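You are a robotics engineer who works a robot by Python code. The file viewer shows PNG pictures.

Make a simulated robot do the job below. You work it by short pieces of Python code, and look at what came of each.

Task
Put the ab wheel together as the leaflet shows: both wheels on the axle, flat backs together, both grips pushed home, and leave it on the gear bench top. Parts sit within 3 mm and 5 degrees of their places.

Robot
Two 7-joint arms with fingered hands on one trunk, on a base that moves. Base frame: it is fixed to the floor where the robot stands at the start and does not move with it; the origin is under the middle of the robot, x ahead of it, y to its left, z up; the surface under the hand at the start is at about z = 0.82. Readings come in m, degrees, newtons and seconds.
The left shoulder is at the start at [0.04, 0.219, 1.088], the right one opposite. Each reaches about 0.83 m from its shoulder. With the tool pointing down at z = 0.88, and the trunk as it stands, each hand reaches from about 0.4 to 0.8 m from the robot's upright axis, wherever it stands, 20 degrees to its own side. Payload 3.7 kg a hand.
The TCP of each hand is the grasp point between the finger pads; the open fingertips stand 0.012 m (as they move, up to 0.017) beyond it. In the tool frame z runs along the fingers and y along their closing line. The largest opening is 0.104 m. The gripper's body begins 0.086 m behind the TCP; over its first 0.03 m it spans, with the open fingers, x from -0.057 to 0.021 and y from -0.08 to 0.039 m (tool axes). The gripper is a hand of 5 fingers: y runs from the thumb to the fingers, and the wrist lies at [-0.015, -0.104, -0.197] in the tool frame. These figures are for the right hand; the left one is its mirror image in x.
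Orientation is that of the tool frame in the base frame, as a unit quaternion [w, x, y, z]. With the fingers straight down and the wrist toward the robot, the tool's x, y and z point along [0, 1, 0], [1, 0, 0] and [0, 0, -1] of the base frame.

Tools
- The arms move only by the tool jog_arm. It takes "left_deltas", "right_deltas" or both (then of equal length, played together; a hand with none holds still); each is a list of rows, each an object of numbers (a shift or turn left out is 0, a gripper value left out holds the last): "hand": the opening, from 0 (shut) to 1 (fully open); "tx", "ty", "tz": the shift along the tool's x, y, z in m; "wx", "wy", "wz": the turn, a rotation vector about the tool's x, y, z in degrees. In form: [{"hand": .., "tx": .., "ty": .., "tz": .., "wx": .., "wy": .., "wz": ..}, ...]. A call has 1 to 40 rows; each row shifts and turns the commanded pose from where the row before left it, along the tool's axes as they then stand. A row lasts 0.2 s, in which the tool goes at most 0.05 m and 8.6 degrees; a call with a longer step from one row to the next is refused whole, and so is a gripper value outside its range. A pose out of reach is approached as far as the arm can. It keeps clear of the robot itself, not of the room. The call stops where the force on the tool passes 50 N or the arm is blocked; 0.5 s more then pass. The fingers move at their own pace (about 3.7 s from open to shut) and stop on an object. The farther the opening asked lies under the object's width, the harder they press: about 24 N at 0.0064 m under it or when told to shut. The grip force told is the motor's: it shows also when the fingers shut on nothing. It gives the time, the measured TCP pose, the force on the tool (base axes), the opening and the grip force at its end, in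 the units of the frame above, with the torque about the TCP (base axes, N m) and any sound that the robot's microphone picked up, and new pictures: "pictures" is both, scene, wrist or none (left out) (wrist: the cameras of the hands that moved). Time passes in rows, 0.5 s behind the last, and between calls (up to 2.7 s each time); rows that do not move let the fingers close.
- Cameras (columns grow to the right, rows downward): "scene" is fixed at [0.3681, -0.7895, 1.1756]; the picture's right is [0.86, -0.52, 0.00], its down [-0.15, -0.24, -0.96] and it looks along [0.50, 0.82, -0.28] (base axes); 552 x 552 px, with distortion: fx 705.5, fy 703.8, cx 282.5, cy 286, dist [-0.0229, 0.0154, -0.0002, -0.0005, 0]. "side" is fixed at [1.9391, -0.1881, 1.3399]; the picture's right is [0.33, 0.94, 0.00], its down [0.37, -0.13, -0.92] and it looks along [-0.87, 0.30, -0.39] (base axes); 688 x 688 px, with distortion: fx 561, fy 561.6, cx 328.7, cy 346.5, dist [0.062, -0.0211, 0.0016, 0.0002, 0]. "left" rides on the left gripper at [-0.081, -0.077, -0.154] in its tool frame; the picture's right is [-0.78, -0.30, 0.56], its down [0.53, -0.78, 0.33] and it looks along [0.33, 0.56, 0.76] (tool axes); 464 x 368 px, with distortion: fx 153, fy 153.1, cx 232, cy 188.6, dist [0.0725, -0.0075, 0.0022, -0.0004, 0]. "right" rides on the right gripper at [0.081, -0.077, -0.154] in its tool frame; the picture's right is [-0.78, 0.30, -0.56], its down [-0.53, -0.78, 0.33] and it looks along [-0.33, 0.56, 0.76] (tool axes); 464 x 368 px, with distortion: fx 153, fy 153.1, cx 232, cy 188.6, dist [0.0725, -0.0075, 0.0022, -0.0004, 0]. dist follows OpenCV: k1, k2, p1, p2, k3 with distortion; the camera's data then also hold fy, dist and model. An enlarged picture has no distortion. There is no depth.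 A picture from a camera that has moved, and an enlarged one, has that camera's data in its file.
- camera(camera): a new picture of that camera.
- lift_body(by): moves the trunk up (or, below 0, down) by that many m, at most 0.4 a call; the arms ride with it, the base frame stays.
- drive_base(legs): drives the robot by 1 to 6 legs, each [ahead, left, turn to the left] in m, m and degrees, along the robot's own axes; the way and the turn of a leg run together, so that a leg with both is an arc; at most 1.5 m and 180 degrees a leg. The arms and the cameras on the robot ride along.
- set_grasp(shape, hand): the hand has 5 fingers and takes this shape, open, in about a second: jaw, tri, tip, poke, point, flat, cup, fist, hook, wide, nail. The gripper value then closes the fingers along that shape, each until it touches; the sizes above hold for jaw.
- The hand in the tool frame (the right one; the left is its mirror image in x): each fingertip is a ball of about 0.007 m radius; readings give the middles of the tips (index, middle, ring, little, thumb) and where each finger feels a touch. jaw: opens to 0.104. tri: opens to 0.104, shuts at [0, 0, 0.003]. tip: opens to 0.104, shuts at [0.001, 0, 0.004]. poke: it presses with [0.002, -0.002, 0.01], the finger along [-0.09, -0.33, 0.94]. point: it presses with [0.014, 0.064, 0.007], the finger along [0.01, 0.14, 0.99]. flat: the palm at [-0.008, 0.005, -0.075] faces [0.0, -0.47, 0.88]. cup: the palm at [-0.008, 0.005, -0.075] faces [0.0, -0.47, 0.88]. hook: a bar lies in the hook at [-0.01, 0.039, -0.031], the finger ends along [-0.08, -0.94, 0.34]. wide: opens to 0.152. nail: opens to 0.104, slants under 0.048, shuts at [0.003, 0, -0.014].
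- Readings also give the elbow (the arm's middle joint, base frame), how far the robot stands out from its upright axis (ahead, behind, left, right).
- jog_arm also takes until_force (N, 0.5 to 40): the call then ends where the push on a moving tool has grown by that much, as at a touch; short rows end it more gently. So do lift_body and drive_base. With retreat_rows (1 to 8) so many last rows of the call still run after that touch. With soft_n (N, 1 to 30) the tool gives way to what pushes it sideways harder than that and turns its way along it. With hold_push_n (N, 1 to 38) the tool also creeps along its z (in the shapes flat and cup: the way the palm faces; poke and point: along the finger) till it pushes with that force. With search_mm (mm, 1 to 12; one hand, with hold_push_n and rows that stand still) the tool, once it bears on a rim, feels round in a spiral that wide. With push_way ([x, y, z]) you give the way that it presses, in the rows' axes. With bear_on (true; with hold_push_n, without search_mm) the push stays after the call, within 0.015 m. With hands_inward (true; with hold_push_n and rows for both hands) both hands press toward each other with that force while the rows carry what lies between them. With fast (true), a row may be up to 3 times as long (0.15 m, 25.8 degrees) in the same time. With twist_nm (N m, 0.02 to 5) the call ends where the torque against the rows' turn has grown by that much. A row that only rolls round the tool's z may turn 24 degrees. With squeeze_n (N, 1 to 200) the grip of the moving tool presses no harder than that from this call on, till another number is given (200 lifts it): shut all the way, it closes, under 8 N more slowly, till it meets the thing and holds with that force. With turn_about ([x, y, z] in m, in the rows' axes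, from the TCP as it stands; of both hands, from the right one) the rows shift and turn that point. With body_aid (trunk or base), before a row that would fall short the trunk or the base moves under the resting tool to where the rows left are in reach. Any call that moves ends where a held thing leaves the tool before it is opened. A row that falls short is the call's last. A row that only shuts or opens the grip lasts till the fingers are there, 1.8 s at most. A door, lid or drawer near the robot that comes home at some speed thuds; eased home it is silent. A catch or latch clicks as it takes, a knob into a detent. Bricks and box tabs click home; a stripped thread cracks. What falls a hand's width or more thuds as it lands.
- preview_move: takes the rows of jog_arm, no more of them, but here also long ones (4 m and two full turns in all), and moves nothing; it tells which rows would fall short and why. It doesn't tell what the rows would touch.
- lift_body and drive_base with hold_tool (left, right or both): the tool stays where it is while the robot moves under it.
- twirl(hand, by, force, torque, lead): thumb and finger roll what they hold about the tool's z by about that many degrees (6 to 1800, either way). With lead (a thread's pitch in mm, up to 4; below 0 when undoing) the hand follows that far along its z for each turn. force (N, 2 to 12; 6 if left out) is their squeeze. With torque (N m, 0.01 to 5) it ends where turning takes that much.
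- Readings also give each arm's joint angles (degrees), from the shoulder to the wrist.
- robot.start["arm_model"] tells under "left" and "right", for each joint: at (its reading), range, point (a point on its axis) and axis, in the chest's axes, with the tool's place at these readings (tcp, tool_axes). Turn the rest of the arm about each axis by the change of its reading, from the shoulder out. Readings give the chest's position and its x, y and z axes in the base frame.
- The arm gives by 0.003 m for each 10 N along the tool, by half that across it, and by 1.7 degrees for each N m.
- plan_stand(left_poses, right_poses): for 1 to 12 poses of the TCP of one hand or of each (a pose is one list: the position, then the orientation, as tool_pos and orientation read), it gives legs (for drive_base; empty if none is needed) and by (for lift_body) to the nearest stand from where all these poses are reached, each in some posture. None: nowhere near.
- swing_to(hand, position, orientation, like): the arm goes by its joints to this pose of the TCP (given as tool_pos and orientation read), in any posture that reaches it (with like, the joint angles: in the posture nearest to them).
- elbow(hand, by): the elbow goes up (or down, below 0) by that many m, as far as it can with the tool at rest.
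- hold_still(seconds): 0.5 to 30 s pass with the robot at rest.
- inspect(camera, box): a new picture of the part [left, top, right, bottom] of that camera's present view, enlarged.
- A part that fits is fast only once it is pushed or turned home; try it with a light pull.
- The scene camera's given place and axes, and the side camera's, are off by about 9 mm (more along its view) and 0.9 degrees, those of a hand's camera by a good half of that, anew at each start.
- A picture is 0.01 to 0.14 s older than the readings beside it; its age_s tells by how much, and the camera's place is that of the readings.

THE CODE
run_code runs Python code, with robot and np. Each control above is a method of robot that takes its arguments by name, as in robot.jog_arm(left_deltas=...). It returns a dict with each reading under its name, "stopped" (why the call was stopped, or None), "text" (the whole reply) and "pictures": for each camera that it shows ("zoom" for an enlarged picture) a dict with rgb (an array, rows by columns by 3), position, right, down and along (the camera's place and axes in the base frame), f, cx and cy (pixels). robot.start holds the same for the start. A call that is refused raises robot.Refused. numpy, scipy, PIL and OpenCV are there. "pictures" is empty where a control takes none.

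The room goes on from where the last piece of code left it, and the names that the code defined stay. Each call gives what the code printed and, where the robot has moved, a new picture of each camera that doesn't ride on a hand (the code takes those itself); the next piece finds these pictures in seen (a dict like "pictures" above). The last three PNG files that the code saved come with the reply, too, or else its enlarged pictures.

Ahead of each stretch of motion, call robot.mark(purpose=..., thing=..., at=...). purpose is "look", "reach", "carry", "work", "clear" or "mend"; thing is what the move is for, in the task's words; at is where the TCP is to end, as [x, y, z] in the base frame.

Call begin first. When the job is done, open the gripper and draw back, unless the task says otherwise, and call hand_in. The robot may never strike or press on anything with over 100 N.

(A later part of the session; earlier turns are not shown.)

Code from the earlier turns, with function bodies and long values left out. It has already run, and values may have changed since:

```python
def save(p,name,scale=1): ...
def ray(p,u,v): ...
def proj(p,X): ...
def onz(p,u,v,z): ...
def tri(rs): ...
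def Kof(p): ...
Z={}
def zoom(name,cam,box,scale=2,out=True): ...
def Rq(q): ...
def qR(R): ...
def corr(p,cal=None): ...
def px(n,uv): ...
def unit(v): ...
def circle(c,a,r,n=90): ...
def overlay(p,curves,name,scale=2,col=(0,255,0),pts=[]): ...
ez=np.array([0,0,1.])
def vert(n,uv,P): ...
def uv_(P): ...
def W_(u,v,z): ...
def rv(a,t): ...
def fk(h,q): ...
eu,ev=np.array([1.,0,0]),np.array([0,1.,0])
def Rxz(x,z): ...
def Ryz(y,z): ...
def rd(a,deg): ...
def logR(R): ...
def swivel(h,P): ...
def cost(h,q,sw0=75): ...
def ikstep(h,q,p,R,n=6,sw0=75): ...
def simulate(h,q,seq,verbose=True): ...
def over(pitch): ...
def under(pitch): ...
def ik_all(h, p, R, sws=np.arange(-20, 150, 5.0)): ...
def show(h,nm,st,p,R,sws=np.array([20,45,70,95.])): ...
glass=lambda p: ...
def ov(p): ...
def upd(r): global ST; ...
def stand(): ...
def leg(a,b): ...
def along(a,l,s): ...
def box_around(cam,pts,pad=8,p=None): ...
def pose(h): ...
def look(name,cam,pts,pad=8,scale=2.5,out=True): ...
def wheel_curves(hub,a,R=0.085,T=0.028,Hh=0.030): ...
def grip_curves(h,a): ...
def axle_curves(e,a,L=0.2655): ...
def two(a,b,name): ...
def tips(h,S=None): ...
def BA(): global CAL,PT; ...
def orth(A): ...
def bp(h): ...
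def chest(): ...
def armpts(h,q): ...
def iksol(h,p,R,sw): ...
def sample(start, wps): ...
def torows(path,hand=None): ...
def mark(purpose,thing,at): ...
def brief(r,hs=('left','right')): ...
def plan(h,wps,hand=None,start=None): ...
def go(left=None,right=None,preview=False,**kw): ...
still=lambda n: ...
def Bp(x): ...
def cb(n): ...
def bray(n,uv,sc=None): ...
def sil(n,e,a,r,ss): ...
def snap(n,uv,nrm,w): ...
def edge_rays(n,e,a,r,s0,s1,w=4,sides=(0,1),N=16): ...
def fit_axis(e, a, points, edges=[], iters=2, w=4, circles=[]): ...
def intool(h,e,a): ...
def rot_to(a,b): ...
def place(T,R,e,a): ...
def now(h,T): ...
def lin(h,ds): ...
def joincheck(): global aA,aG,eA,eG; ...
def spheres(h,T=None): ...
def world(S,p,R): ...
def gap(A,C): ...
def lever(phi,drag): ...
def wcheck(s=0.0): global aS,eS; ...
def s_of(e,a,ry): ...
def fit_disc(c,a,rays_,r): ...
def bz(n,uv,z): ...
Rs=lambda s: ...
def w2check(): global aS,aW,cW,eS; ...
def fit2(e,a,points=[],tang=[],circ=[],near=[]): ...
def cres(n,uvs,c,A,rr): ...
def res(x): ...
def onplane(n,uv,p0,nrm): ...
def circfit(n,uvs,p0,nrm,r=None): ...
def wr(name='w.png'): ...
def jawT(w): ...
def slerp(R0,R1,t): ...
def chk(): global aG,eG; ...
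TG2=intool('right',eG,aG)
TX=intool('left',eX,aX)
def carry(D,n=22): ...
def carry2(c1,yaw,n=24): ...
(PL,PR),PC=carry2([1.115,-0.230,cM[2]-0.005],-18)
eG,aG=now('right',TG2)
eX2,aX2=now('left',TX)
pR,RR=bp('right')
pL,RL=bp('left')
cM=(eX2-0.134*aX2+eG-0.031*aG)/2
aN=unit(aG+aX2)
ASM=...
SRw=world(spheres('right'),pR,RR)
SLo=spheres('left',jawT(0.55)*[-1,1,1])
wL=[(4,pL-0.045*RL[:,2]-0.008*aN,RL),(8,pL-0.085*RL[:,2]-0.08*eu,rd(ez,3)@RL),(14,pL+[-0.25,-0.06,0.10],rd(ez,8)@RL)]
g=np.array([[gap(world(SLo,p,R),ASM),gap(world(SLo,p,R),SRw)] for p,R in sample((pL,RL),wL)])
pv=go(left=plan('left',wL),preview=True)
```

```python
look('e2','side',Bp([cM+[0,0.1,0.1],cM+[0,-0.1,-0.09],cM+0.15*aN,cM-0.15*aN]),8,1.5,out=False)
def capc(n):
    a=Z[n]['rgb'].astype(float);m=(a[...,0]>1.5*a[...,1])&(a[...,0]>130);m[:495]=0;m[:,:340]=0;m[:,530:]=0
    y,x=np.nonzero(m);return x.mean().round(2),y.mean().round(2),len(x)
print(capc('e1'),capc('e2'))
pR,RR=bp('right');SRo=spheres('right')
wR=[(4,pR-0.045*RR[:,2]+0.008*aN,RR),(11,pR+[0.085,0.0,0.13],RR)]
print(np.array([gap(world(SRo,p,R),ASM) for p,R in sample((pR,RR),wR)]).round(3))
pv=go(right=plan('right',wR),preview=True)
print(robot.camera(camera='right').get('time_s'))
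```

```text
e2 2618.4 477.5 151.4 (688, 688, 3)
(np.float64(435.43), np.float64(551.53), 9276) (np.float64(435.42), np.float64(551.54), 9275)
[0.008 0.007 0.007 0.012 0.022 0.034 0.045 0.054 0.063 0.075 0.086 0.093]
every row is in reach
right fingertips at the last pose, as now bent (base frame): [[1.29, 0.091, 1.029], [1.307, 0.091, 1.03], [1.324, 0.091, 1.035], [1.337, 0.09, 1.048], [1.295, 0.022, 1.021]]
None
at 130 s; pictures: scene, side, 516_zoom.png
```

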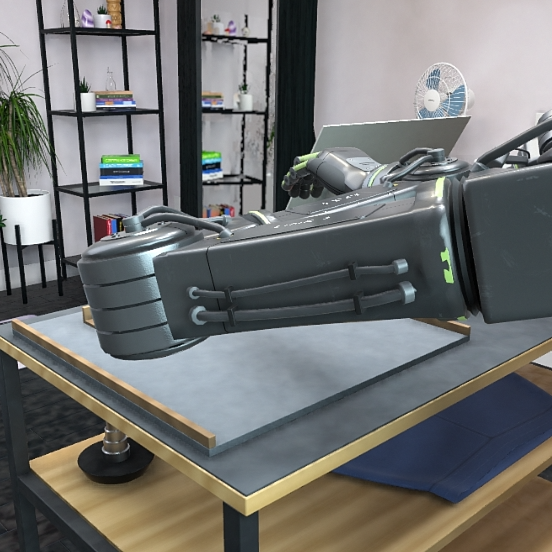

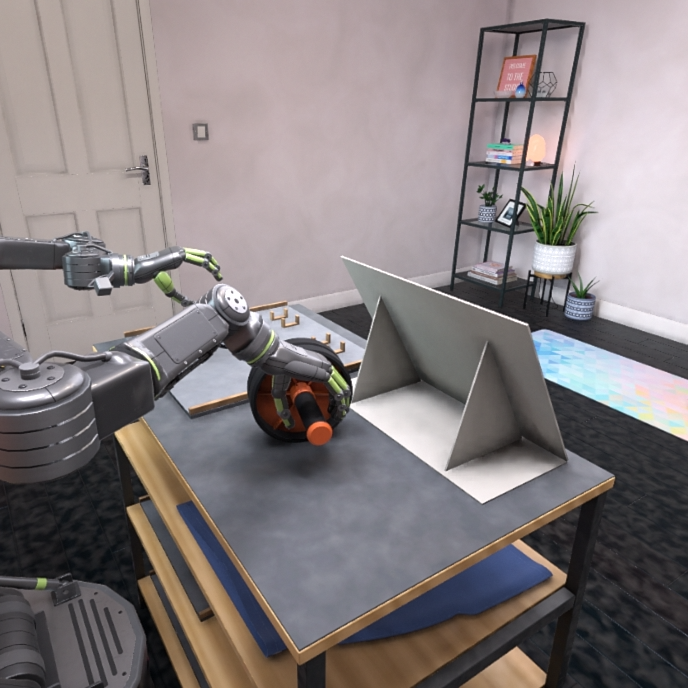

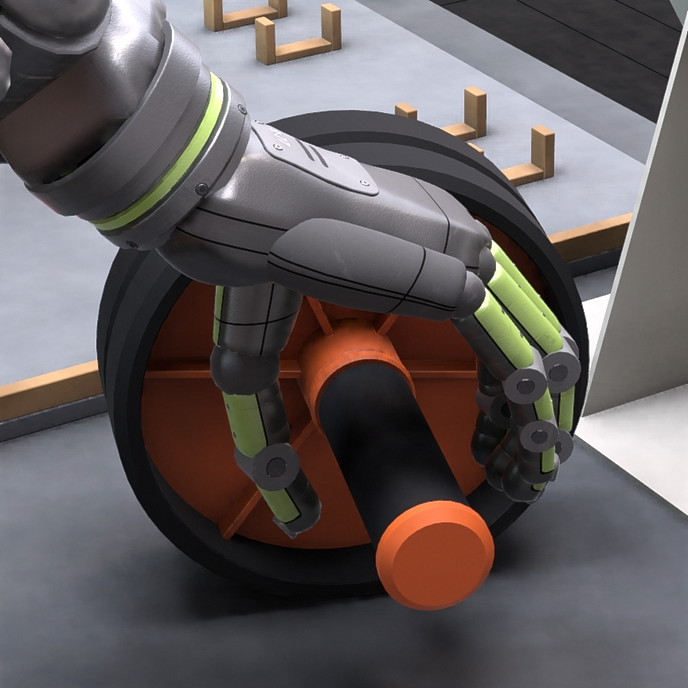

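```python
mark('clear','ab wheel, second grip',wR[-1][1])
r=go(right=plan('right',wR,hand=0.65))
look('e3','side',Bp([cM+[0,0.1,0.1],cM+[0,-0.1,-0.09],cM+0.15*aN,cM-0.15*aN]),8,1.5)
print(capc('e2'),capc('e3'))
look('e4','right',Bp([cM+[0,0.09,0.09],cM+[0,-0.09,0.0],cM+0.145*aN,cM-0.145*aN]),8,2.5)
look('e5','left',Bp([cM+[0,0.09,0.09],cM+[0,0.09,-0.09],cM,cM-0.145*aN]),8,2)
```

```text
t 133.5 stopped: None
  | right joints allow a turn about the tool's z of: [140.0, -20.0]
left p [ 0.7958 -0.2605  0.9984] x [-0.975  0.223  0.019] z [ 0.153  0.724 -0.672] 
   F [-0.5  1.   0.3] T [-0.01 -0.01 -0.02] w 0.0574 ff 0.0 q [74.4, 27.9, -83.4, 133.7, -5.7, -92.1, 80.3] el [ 0.444 -0.417  1.014]
right p [ 1.2724 -0.2513  1.0292] x [-0.963  0.263 -0.055] z [ 0.088  0.115 -0.989] 
   F [ 0.4  0.  -0.5] T [-0.01  0.02  0.  ] w 0.0688 ff 0.0 q [90.8, 82.3, -67.4, 103.8, -112.5, 77.6, -145.9] el [ 1.327 -0.638  1.095]
chest [ 0.797  -0.7367  1.0878]
e3 2618.4 477.5 151.4 (688, 688, 3)
(np.float64(435.42), np.float64(551.54), 9275) (np.float64(426.28), np.float64(525.97), 2924)
e4 294.5 421.2 177.0 (374, 464, 3)
e5 537.8 -305.6 372.9 (374, 464, 3)
at 133 s; pictures: scene, side, e3.png, e4.png, e5.png
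```

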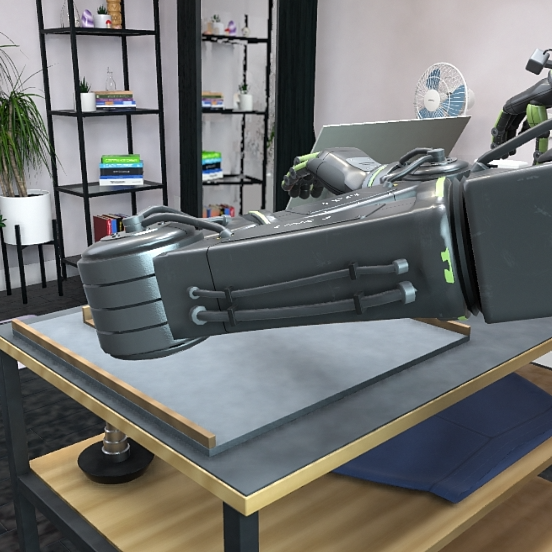

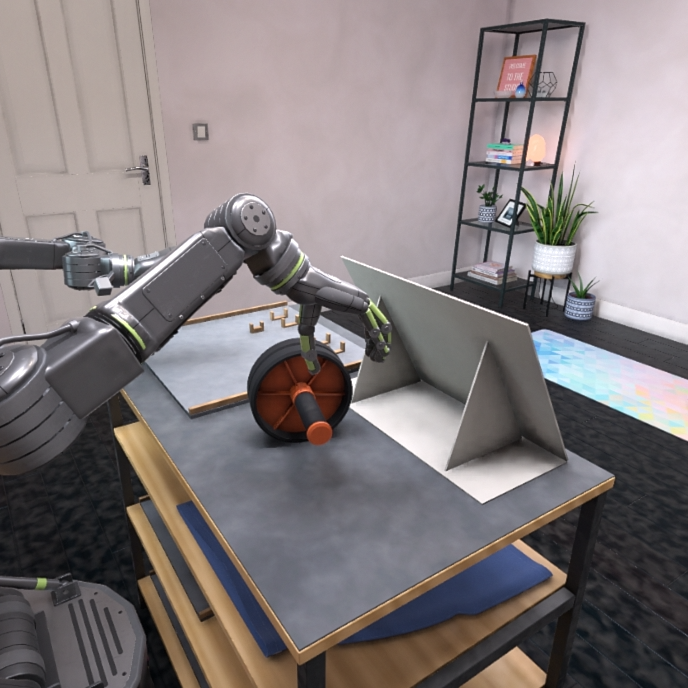

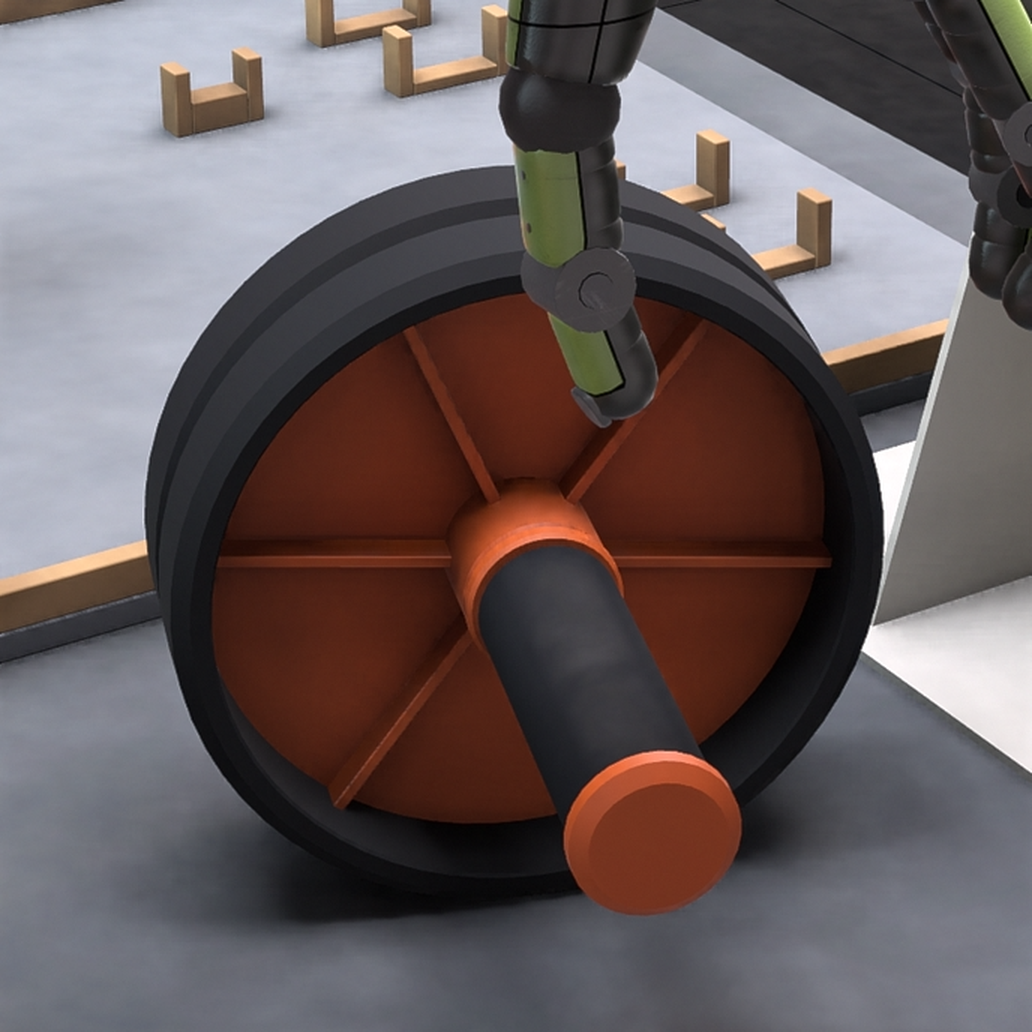

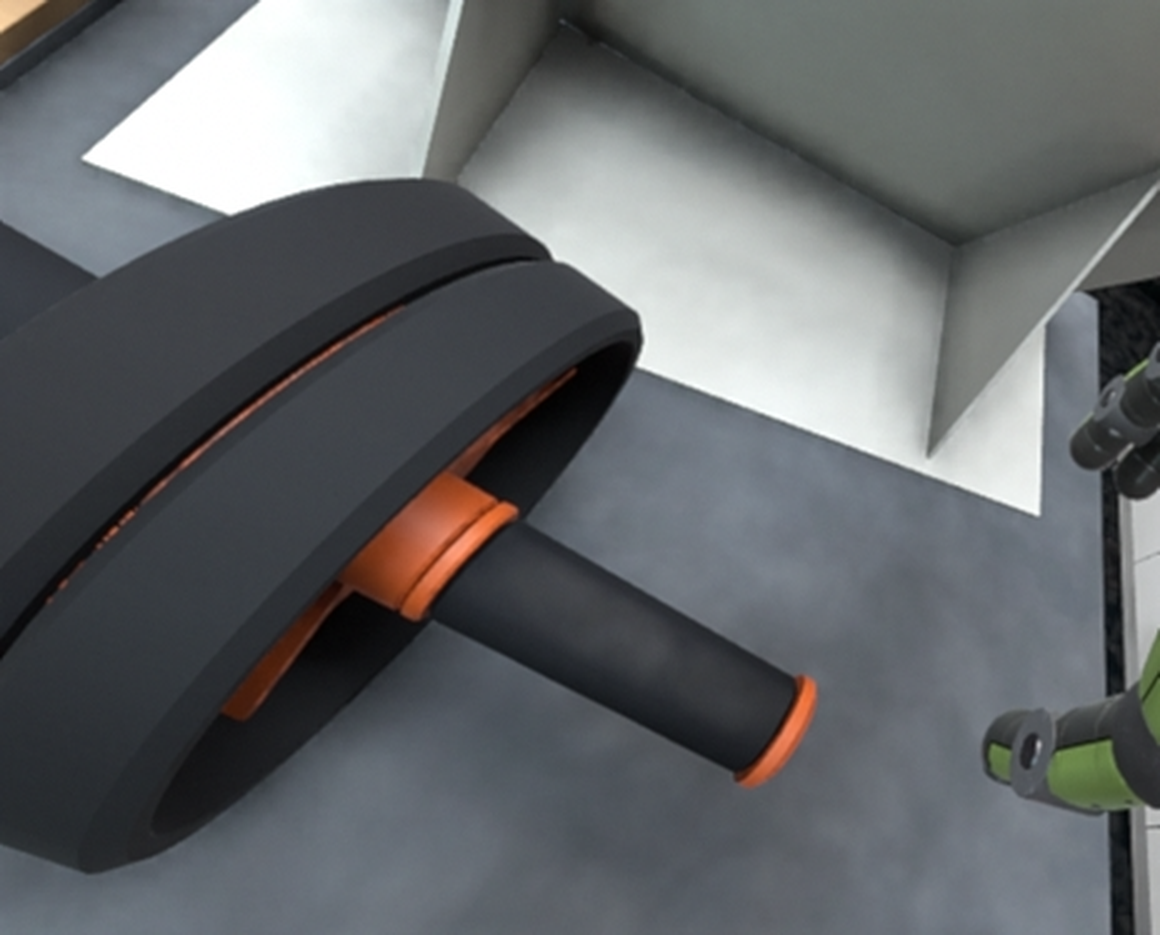

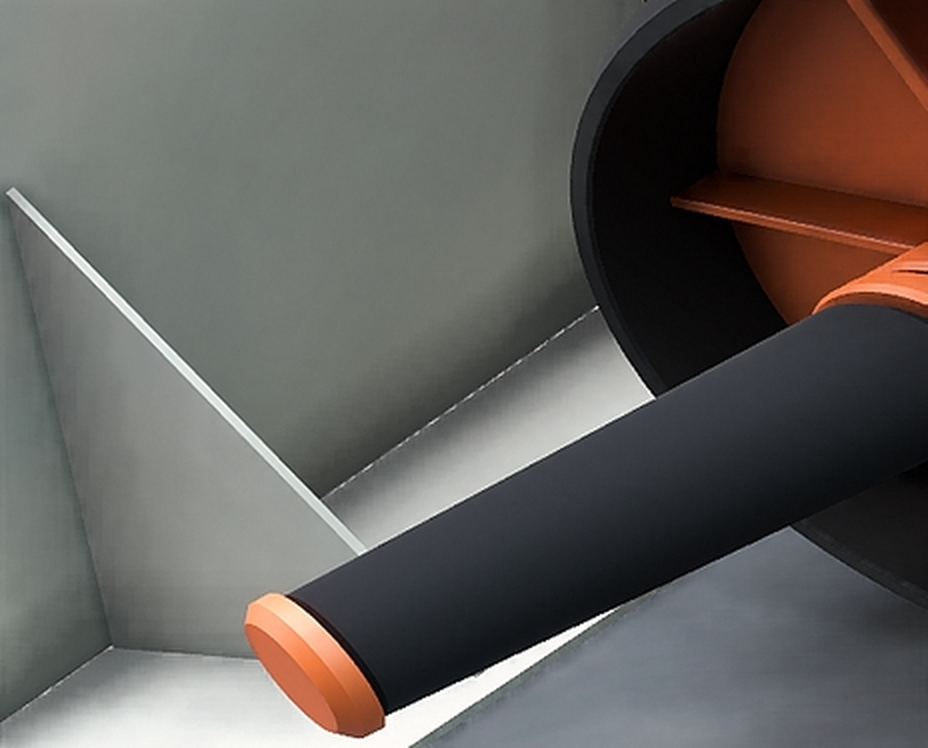

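```python
def capc(n):
    a=Z[n]['rgb'].astype(float);m=(a[...,0]>1.5*a[...,1])&(a[...,0]>80);m[:556]=0;m[:,:340]=0;m[:,530:]=0
    y,x=np.nonzero(m);return x.mean().round(2),y.mean().round(2),len(x)
print(capc('e2'),capc('e3'))
eC,aC=fit2(cM+0.141*aN,aN,points=[(bray('e3',(655,842)),0),(bray('e4',(776,731)),-0.004)],
  tang=[(bray('e3',uv),0.016) for uv in ((622,595),(700,755),(485,648),(568,812))]+[(bray('e4',uv),0.016) for uv in ((520,520),(795,678),(432,620),(734,772))]+[(bray('e5',uv),0.016) for uv in ((288,594),(810,318),(386,714),(790,526))])
print(eC,aC,'far cap',s_of(eC,aC,bray('e5',(295,680))),'collar',s_of(eC,aC,bray('e4',(459,561))))
look('g1','right',Bp([eC-0.135*aC,eC-0.09*aC]),14,2)
look('g2','left',Bp([eC-0.19*aC,eC-0.165*aC]),25,2)
```

```text
(np.float64(431.95), np.float64(578.56), 5007) (np.float64(431.91), np.float64(578.45), 4979)
res mm [-0.4 -0.   0.5 -0.4  0.1 -0.1  0.6 -0.2  0.7 -1.5  0.6  0.3  0.3  0.3  0.5  0.   0.1  0.7]
[ 1.2514 -0.2746  0.9047] [ 0.9509 -0.3095  0.0018] far cap -0.2817642972899648 collar -0.10859365956200498
g1 1208.3 1234.0 10.3 (374, 464, 3)
g2 963.4 -914.4 528.3 (374, 464, 3)
at 133 s; pictures: g1.png, g2.png
```

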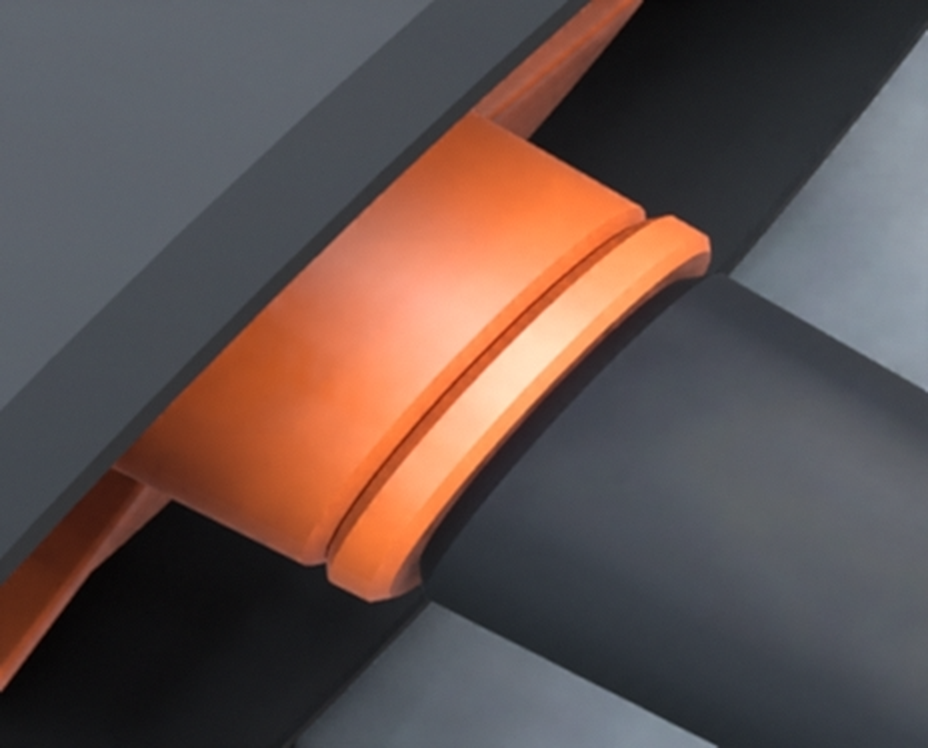

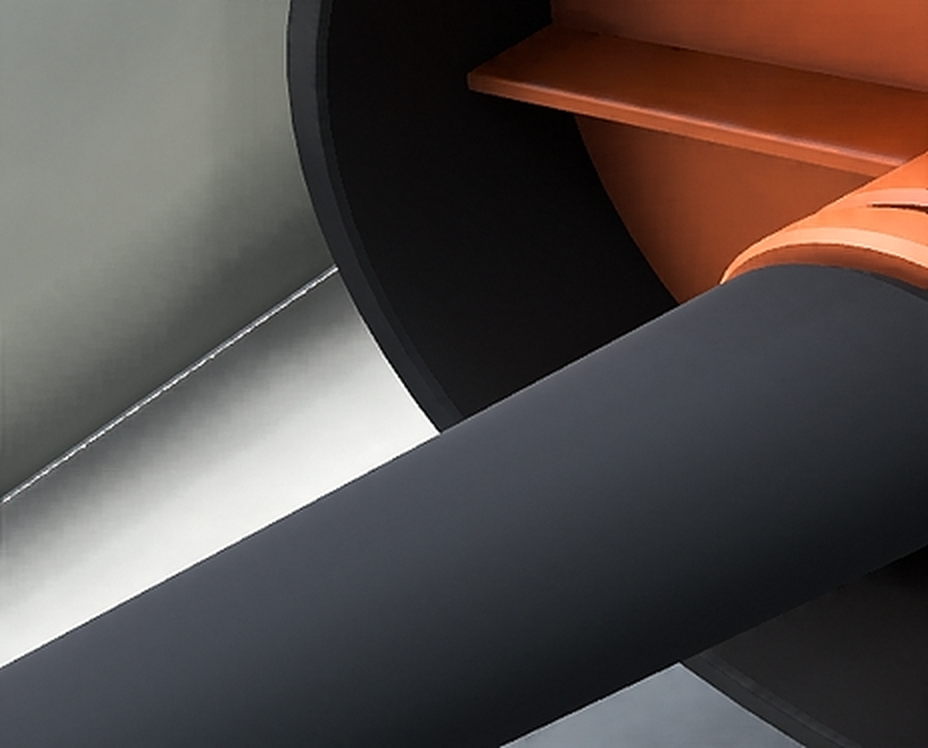

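Request:
hand_in()

```text
Handed in.
```

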